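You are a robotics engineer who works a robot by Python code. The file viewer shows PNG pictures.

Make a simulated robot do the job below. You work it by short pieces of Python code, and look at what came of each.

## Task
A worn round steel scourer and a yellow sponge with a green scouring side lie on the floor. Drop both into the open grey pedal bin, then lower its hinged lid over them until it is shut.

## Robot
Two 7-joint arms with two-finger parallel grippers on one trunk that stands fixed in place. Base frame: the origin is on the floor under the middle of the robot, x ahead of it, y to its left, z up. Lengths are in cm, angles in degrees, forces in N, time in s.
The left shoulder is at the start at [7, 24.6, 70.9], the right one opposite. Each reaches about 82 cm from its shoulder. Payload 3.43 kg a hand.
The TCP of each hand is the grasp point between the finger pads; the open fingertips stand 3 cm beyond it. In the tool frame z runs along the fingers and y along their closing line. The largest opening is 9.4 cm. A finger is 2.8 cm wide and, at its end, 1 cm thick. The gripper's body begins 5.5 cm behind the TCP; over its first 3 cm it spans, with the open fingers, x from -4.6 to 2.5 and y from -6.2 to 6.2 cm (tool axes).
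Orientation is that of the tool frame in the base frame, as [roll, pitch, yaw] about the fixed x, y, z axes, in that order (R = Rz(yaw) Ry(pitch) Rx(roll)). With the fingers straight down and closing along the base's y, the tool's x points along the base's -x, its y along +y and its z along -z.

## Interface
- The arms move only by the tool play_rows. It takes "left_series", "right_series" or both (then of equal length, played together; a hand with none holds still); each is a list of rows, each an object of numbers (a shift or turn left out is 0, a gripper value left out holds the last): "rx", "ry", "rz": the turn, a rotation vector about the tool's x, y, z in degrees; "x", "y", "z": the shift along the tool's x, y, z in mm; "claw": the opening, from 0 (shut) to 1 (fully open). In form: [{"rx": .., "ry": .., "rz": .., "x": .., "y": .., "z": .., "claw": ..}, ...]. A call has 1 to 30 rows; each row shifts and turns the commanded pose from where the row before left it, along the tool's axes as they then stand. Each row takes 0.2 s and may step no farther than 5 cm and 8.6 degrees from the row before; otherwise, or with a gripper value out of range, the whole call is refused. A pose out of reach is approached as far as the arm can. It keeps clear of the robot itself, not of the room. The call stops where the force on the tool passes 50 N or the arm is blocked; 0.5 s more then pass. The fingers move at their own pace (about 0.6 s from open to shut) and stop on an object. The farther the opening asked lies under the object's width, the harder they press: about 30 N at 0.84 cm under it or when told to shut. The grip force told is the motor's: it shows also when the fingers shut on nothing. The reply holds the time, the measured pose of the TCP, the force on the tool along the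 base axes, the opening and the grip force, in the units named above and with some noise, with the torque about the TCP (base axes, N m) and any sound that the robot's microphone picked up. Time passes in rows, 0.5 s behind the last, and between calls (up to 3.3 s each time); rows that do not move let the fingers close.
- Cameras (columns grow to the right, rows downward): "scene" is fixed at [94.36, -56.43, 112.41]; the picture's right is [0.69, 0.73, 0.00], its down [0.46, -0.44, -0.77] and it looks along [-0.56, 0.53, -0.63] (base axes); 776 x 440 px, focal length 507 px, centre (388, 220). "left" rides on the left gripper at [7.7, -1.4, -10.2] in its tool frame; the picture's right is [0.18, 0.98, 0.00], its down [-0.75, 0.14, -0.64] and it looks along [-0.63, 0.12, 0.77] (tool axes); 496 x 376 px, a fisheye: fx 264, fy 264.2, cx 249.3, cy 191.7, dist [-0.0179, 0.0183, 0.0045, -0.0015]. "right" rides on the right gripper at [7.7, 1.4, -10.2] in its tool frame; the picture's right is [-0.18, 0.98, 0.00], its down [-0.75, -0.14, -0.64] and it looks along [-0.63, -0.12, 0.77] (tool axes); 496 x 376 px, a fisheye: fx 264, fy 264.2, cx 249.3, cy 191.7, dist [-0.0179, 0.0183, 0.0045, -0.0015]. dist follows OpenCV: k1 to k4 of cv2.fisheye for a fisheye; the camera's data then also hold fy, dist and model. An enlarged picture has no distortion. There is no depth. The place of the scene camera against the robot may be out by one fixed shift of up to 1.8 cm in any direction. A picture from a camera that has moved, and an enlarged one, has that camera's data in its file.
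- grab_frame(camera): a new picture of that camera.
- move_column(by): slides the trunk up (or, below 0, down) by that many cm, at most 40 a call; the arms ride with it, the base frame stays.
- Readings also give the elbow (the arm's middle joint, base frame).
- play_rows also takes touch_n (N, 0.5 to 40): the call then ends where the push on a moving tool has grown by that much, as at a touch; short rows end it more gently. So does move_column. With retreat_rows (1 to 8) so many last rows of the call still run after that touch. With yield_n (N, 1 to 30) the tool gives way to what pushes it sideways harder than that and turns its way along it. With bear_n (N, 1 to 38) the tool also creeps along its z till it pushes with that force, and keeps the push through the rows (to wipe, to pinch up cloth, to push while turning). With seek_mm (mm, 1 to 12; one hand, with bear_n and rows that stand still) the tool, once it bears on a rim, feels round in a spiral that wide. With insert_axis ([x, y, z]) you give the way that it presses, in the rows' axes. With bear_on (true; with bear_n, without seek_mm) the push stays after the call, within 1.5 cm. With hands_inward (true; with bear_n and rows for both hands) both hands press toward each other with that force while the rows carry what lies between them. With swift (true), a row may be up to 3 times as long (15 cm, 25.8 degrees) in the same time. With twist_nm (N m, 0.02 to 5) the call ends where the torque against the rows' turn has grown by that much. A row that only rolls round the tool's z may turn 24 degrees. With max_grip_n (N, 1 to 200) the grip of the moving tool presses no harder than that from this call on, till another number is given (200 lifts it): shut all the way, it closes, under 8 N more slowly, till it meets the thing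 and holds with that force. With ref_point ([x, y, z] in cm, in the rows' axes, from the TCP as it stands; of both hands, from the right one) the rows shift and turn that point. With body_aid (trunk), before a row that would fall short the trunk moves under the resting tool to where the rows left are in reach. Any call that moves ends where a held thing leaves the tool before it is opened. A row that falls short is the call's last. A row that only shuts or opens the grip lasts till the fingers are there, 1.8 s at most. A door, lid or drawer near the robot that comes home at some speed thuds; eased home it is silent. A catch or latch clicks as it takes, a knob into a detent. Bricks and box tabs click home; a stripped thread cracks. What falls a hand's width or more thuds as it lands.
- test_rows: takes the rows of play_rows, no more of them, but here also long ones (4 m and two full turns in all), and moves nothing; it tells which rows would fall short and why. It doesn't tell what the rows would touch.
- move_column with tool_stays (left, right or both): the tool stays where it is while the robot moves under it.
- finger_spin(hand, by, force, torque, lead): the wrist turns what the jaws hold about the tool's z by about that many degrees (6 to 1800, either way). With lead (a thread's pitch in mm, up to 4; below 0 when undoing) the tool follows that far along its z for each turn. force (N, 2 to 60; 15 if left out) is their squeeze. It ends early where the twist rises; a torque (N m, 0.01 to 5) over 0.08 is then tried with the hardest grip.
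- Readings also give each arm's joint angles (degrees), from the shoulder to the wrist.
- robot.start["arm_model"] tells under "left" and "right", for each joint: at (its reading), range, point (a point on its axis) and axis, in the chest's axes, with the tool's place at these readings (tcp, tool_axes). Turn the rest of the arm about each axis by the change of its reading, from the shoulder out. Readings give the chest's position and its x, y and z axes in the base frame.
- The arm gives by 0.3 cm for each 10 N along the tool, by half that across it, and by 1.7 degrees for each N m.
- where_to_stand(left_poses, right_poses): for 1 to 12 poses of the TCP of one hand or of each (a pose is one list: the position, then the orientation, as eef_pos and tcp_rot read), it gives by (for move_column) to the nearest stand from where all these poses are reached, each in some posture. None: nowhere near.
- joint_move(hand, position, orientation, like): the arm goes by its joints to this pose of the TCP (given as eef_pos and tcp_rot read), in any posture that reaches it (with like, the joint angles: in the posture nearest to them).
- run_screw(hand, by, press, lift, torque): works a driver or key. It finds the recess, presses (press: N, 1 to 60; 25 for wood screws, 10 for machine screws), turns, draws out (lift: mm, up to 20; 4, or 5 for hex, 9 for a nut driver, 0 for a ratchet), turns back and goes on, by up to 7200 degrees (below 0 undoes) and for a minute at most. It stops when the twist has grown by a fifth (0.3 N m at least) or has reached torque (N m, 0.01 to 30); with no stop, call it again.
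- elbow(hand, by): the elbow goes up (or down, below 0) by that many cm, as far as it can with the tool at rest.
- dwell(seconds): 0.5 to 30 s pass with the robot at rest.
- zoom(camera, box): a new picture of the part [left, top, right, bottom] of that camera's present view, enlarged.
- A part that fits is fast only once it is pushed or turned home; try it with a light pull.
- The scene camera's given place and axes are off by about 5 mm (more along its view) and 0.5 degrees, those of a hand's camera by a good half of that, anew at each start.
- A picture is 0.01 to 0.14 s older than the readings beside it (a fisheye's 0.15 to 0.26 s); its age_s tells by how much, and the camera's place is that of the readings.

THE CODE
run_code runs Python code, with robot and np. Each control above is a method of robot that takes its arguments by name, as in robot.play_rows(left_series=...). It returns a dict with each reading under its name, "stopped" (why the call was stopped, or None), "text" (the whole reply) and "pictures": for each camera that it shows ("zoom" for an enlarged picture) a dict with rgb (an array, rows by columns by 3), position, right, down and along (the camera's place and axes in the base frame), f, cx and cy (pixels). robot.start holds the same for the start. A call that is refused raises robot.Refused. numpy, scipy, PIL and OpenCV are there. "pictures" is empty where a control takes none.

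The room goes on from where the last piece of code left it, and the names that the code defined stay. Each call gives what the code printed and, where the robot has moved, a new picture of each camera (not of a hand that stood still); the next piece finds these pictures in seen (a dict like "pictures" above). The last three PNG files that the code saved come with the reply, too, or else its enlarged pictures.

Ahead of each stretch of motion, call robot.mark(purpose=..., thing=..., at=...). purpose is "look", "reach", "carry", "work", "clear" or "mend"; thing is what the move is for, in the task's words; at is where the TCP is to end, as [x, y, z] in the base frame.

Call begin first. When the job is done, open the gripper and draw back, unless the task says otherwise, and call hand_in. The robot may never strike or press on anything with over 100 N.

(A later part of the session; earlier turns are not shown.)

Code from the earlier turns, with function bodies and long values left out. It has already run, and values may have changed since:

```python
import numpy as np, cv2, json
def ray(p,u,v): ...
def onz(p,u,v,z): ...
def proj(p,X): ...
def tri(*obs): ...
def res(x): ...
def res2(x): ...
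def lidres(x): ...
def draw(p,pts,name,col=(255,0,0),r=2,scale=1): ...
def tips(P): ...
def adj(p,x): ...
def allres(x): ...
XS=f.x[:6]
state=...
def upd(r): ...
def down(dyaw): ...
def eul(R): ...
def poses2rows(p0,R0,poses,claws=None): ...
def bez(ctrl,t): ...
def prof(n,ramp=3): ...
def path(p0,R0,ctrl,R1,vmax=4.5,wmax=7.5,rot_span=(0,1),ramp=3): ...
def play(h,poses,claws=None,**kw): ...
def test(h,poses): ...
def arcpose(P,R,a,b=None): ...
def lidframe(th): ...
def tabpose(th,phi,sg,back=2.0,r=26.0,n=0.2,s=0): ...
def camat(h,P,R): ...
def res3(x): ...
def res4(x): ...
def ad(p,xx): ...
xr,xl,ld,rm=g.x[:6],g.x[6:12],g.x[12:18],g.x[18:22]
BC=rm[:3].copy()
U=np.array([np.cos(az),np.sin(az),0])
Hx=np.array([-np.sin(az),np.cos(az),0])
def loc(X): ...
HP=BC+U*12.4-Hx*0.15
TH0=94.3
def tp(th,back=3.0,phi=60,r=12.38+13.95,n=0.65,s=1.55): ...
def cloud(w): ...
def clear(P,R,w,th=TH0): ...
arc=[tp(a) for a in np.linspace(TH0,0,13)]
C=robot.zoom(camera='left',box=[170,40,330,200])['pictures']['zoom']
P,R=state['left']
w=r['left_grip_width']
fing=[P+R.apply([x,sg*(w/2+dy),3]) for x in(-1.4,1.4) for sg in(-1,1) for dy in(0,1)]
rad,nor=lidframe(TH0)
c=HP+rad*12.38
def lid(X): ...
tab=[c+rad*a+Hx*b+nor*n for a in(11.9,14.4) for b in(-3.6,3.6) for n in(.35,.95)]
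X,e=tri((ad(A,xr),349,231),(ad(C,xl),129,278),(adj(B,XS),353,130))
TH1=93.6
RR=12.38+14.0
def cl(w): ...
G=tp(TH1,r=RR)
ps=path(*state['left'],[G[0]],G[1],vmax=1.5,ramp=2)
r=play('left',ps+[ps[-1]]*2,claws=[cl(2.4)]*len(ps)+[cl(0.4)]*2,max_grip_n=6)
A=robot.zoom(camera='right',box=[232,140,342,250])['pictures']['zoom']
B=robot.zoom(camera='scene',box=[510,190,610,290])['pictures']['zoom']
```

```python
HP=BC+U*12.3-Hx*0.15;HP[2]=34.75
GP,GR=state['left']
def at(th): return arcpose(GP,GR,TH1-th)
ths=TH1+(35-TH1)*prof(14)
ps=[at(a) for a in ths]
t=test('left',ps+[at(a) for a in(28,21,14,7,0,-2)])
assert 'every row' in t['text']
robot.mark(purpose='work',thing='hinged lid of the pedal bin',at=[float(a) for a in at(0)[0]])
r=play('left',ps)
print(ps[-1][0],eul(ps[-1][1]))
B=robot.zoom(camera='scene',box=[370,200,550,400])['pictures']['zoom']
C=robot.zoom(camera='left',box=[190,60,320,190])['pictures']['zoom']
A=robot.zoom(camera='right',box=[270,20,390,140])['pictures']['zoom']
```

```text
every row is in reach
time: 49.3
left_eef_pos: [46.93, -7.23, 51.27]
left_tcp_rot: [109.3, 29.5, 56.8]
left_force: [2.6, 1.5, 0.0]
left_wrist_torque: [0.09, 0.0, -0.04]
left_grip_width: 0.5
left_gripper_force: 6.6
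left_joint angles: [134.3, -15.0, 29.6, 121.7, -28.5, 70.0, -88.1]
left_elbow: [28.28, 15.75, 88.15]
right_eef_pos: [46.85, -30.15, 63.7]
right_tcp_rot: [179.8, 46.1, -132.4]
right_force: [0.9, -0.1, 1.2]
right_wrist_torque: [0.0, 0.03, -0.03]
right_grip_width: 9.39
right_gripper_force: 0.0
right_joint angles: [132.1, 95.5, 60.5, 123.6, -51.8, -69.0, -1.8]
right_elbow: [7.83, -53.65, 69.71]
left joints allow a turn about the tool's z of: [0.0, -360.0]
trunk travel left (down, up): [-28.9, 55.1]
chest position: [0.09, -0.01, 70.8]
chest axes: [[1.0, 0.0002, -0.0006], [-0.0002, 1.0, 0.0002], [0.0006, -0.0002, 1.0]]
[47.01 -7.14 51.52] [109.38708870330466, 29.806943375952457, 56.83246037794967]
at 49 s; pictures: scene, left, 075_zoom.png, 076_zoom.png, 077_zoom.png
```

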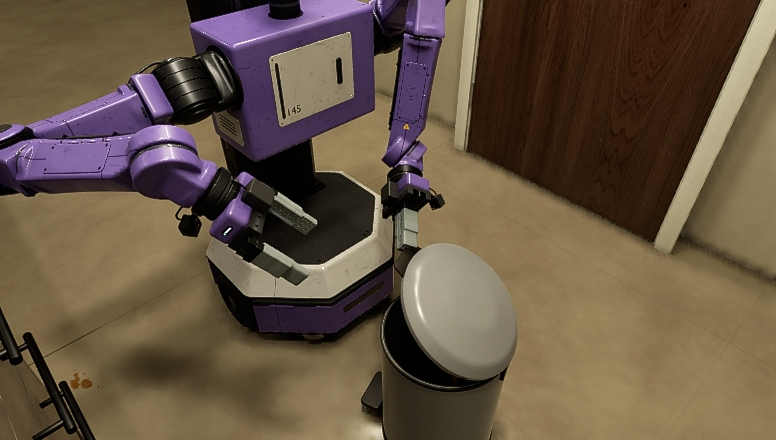

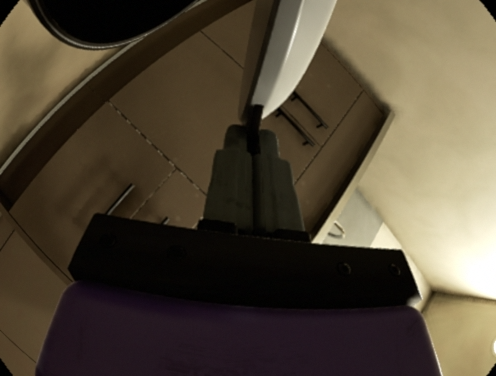

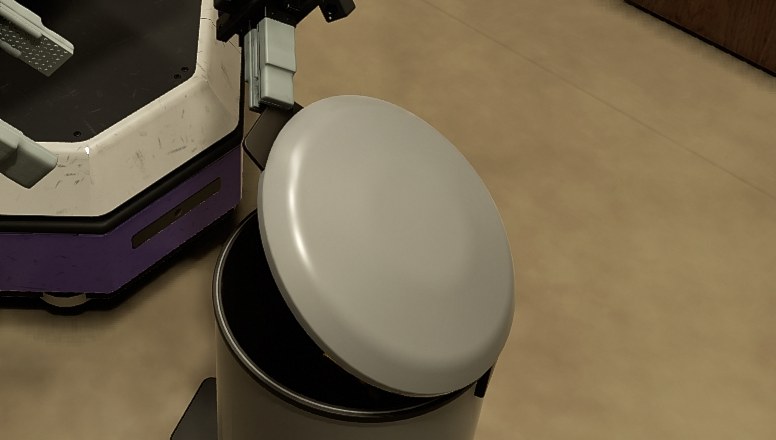

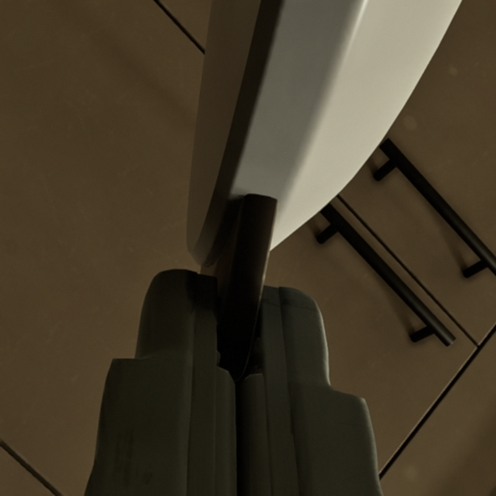

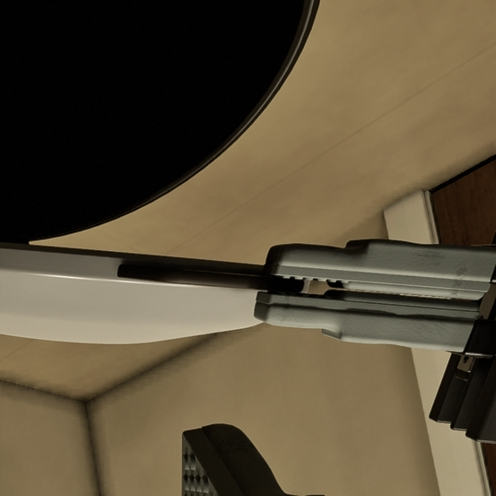

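```python
def at2(th):
    P,R=at(th);return P-lidframe(th)[0]*0.35*min(1,(35-th)/25),R
ps=[at2(a) for a in 35+(3-35)*prof(10)]
fin=[at2(a) for a in(2,1,0.2,-0.6,-1.4,-2)]
t=test('left',ps+fin)
if 'every row' in t['text']:
    robot.mark(purpose='work',thing='hinged lid of the pedal bin',at=[float(a) for a in at2(0)[0]])
    r=play('left',ps);print(ps[-1][0])
    if not r['stopped'] and np.linalg.norm(r['left_force'])<8 and np.linalg.norm(state['left'][0]-ps[-1][0])<0.8:
        r=play('left',[q for q in fin if q[0][2]<state['left'][0][2]-0.15],touch_n=4)
    B=robot.zoom(camera='scene',box=[330,260,530,420])['pictures']['zoom']
    C=robot.zoom(camera='left',box=[170,20,340,190])['pictures']['zoom']
```

```text
every row is in reach
time: 51.6
left_eef_pos: [42.19, -8.9, 37.04]
left_tcp_rot: [91.5, 2.8, 51.4]
left_force: [-3.1, -0.6, 0.1]
left_wrist_torque: [-0.04, 0.12, -0.03]
left_grip_width: 0.5
left_gripper_force: 7.2
left_joint angles: [91.2, -19.8, 22.2, 100.5, -52.2, 110.4, -146.5]
left_elbow: [34.05, 13.66, 68.59]
right_eef_pos: [46.83, -30.16, 63.71]
right_tcp_rot: [179.8, 46.1, -132.4]
right_force: [0.0, 0.8, 0.6]
right_wrist_torque: [0.01, 0.0, -0.05]
right_grip_width: 9.39
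right_gripper_force: 0.1
right_joint angles: [132.1, 95.5, 60.6, 123.6, -51.8, -69.0, -1.8]
right_elbow: [7.83, -53.65, 69.71]
left joints allow a turn about the tool's z of: [20.0, -340.0]
trunk travel left (down, up): [-28.9, 55.1]
chest position: [0.07, -0.02, 70.78]
chest axes: [[1.0, -0.0001, -0.0001], [0.0001, 1.0, 0.0003], [0.0001, -0.0003, 1.0]]
[42.25 -9.03 37.03]
time: 53.3
left_eef_pos: [42.12, -9.12, 35.32]
left_tcp_rot: [89.4, -0.7, 52.3]
left_force: [-2.0, 1.5, 2.3]
left_wrist_torque: [-0.02, 0.02, 0.02]
left_grip_width: 0.49
left_gripper_force: 6.8
left_joint angles: [83.8, -15.3, 24.2, 95.3, -58.6, 110.7, -154.6]
left_elbow: [34.06, 15.9, 65.1]
right_eef_pos: [46.86, -30.04, 63.83]
right_tcp_rot: [179.9, 46.1, -132.4]
right_force: [-0.3, 0.9, -0.5]
right_wrist_torque: [0.0, -0.03, 0.03]
right_grip_width: 9.39
right_gripper_force: 0.0
right_joint angles: [132.1, 95.6, 60.5, 123.6, -51.8, -69.1, -1.9]
right_elbow: [7.83, -53.65, 69.71]
left joints allow a turn about the tool's z of: [20.0, -340.0]
trunk travel left (down, up): [-28.9, 55.1]
chest position: [0.05, 0.01, 70.81]
chest axes: [[1.0, -0.0001, 0.0002], [0.0001, 1.0, -0.0001], [-0.0002, 0.0001, 1.0]]
stopped in row 6 (left hand): the force on the tool changed by as much as was asked; the commanded pose now lies on the row's line, as far along as the tool got
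at 53 s; pictures: scene, left, 082_zoom.png, 083_zoom.png
```

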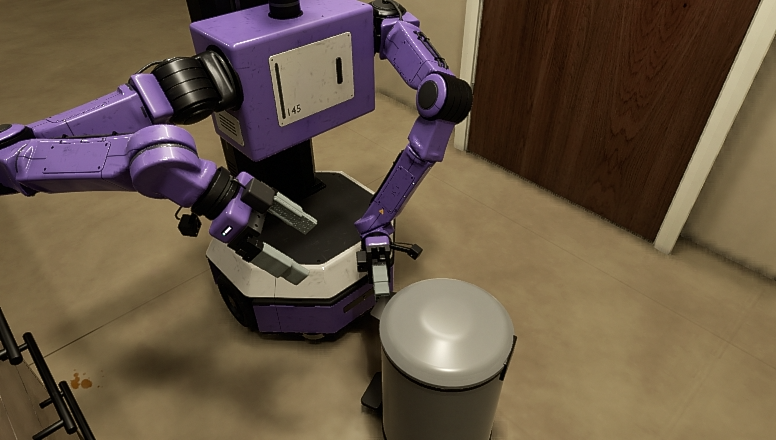

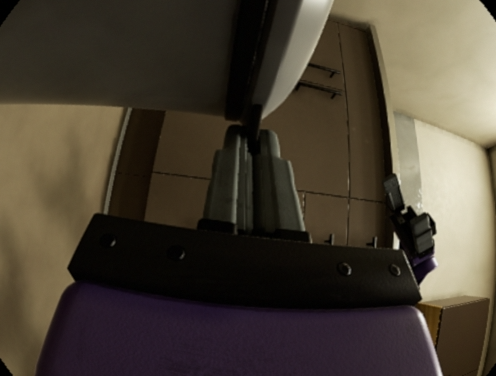

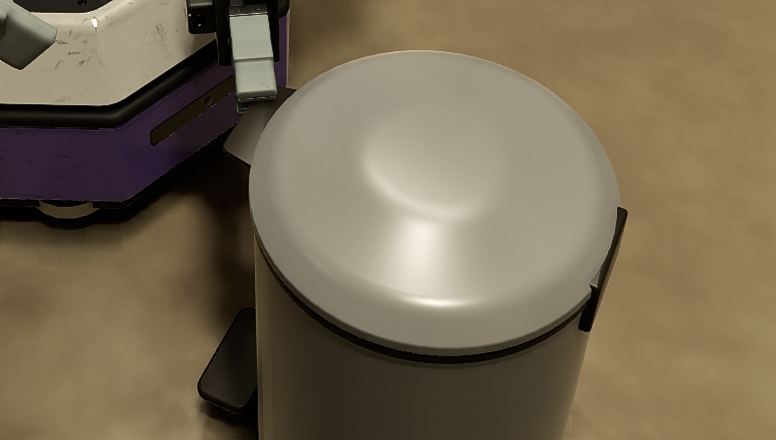

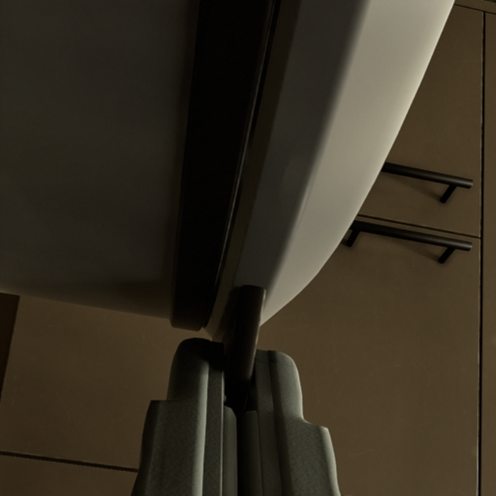

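```python
P,R=state['left'];zt=R.apply([0,0,1])
end=P-zt*15+np.array([2,4,5])
ps=[(P,R)]+path(P,R,[P-zt*9,end],R,vmax=3.5)
t=test('left',ps)
if 'every row' in t['text']:
    robot.mark(purpose='clear',thing='hinged lid of the pedal bin',at=[float(a) for a in end])
    r=play('left',ps,claws=[cl(3.5)]+[None,None]+[1]*(len(ps)-3))
    B=robot.zoom(camera='scene',box=[330,260,530,420])['pictures']['zoom']
    pl_=robot.grab_frame(camera='left')['pictures']['left']
    u,v=proj(pl_,BC-U*11+Hx*5)[0];print(u,v)
    C=robot.zoom(camera='left',box=[int(u-45),max(0,int(v-55)),int(u+45),max(0,int(v-55))+90])['pictures']['zoom']
```

```text
every row is in reach
time: 55.5
left_eef_pos: [34.23, 0.5, 38.11]
left_tcp_rot: [89.6, -1.0, 51.6]
left_force: [-1.1, -0.1, -0.2]
left_wrist_torque: [-0.02, 0.01, 0.0]
left_grip_width: 9.38
left_gripper_force: 0.1
left_joint angles: [90.7, -23.4, 11.2, 118.1, -79.2, 151.6, -172.1]
left_elbow: [33.45, 12.66, 68.33]
left hand out of reach, approached as far as the arm can: row 7 (row 7: joint 2, 7 at its end (1 is at the shoulder); short by 1.8 cm and 0.0 degrees)
right_eef_pos: [46.89, -30.04, 63.83]
right_tcp_rot: [179.9, 46.1, -132.3]
right_force: [-0.3, -0.5, 0.0]
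right_wrist_torque: [0.05, -0.01, 0.0]
right_grip_width: 9.39
right_gripper_force: 0.1
right_joint angles: [132.0, 95.6, 60.4, 123.7, -52.0, -68.8, -2.1]
right_elbow: [7.84, -53.81, 69.79]
left joints allow a turn about the tool's z of: [0.0, -350.0]
trunk travel left (down, up): [-28.9, 55.1]
chest position: [-0.02, -0.02, 71.04]
chest axes: [[1.0, 0.0, 0.0], [0.0, 1.0, 0.0003], [0.0, -0.0003, 1.0]]
212.4919699704576 69.23090881971183
at 56 s; pictures: scene, left, 087_zoom.png, 089_zoom.png
```

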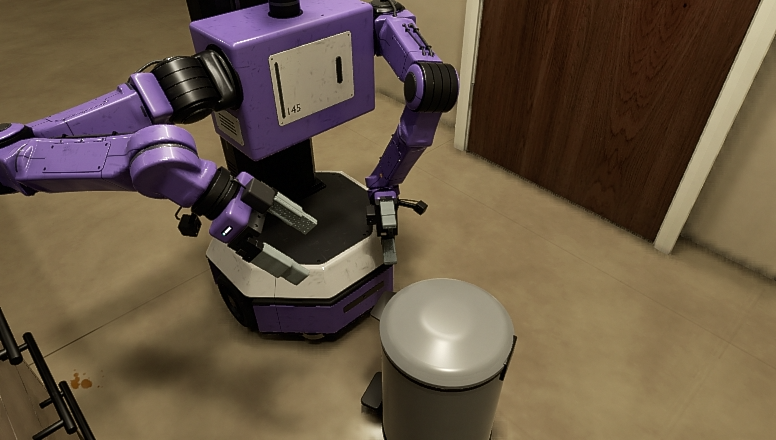

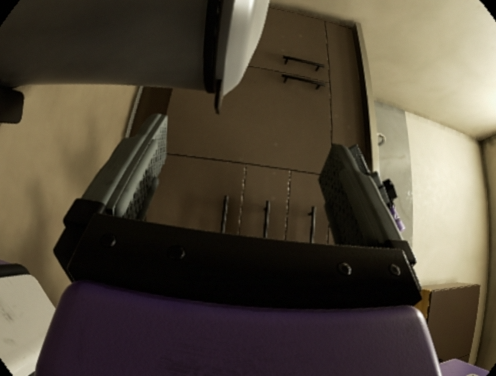

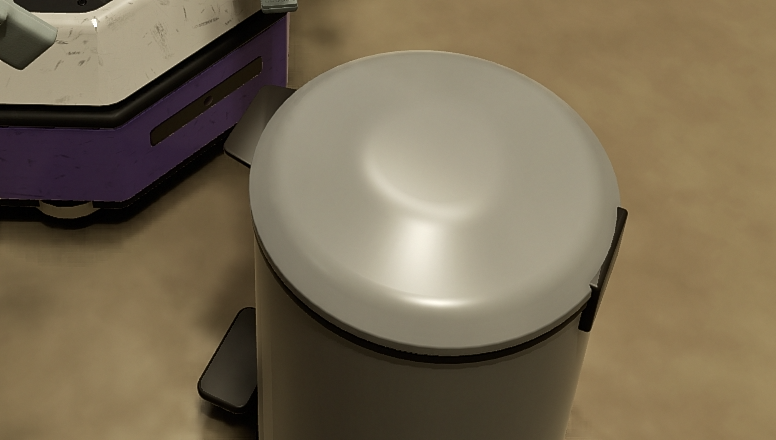

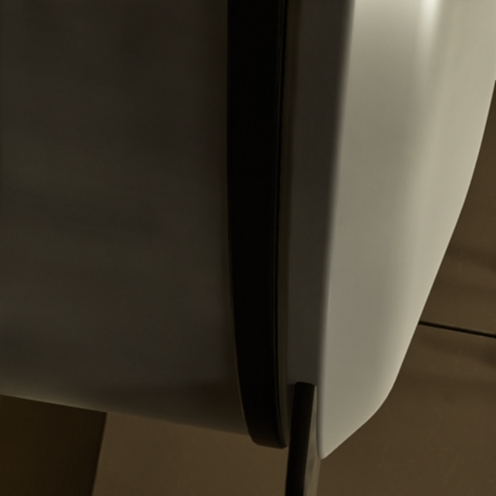

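Request:
hand_in()

```text
Handed in.
```

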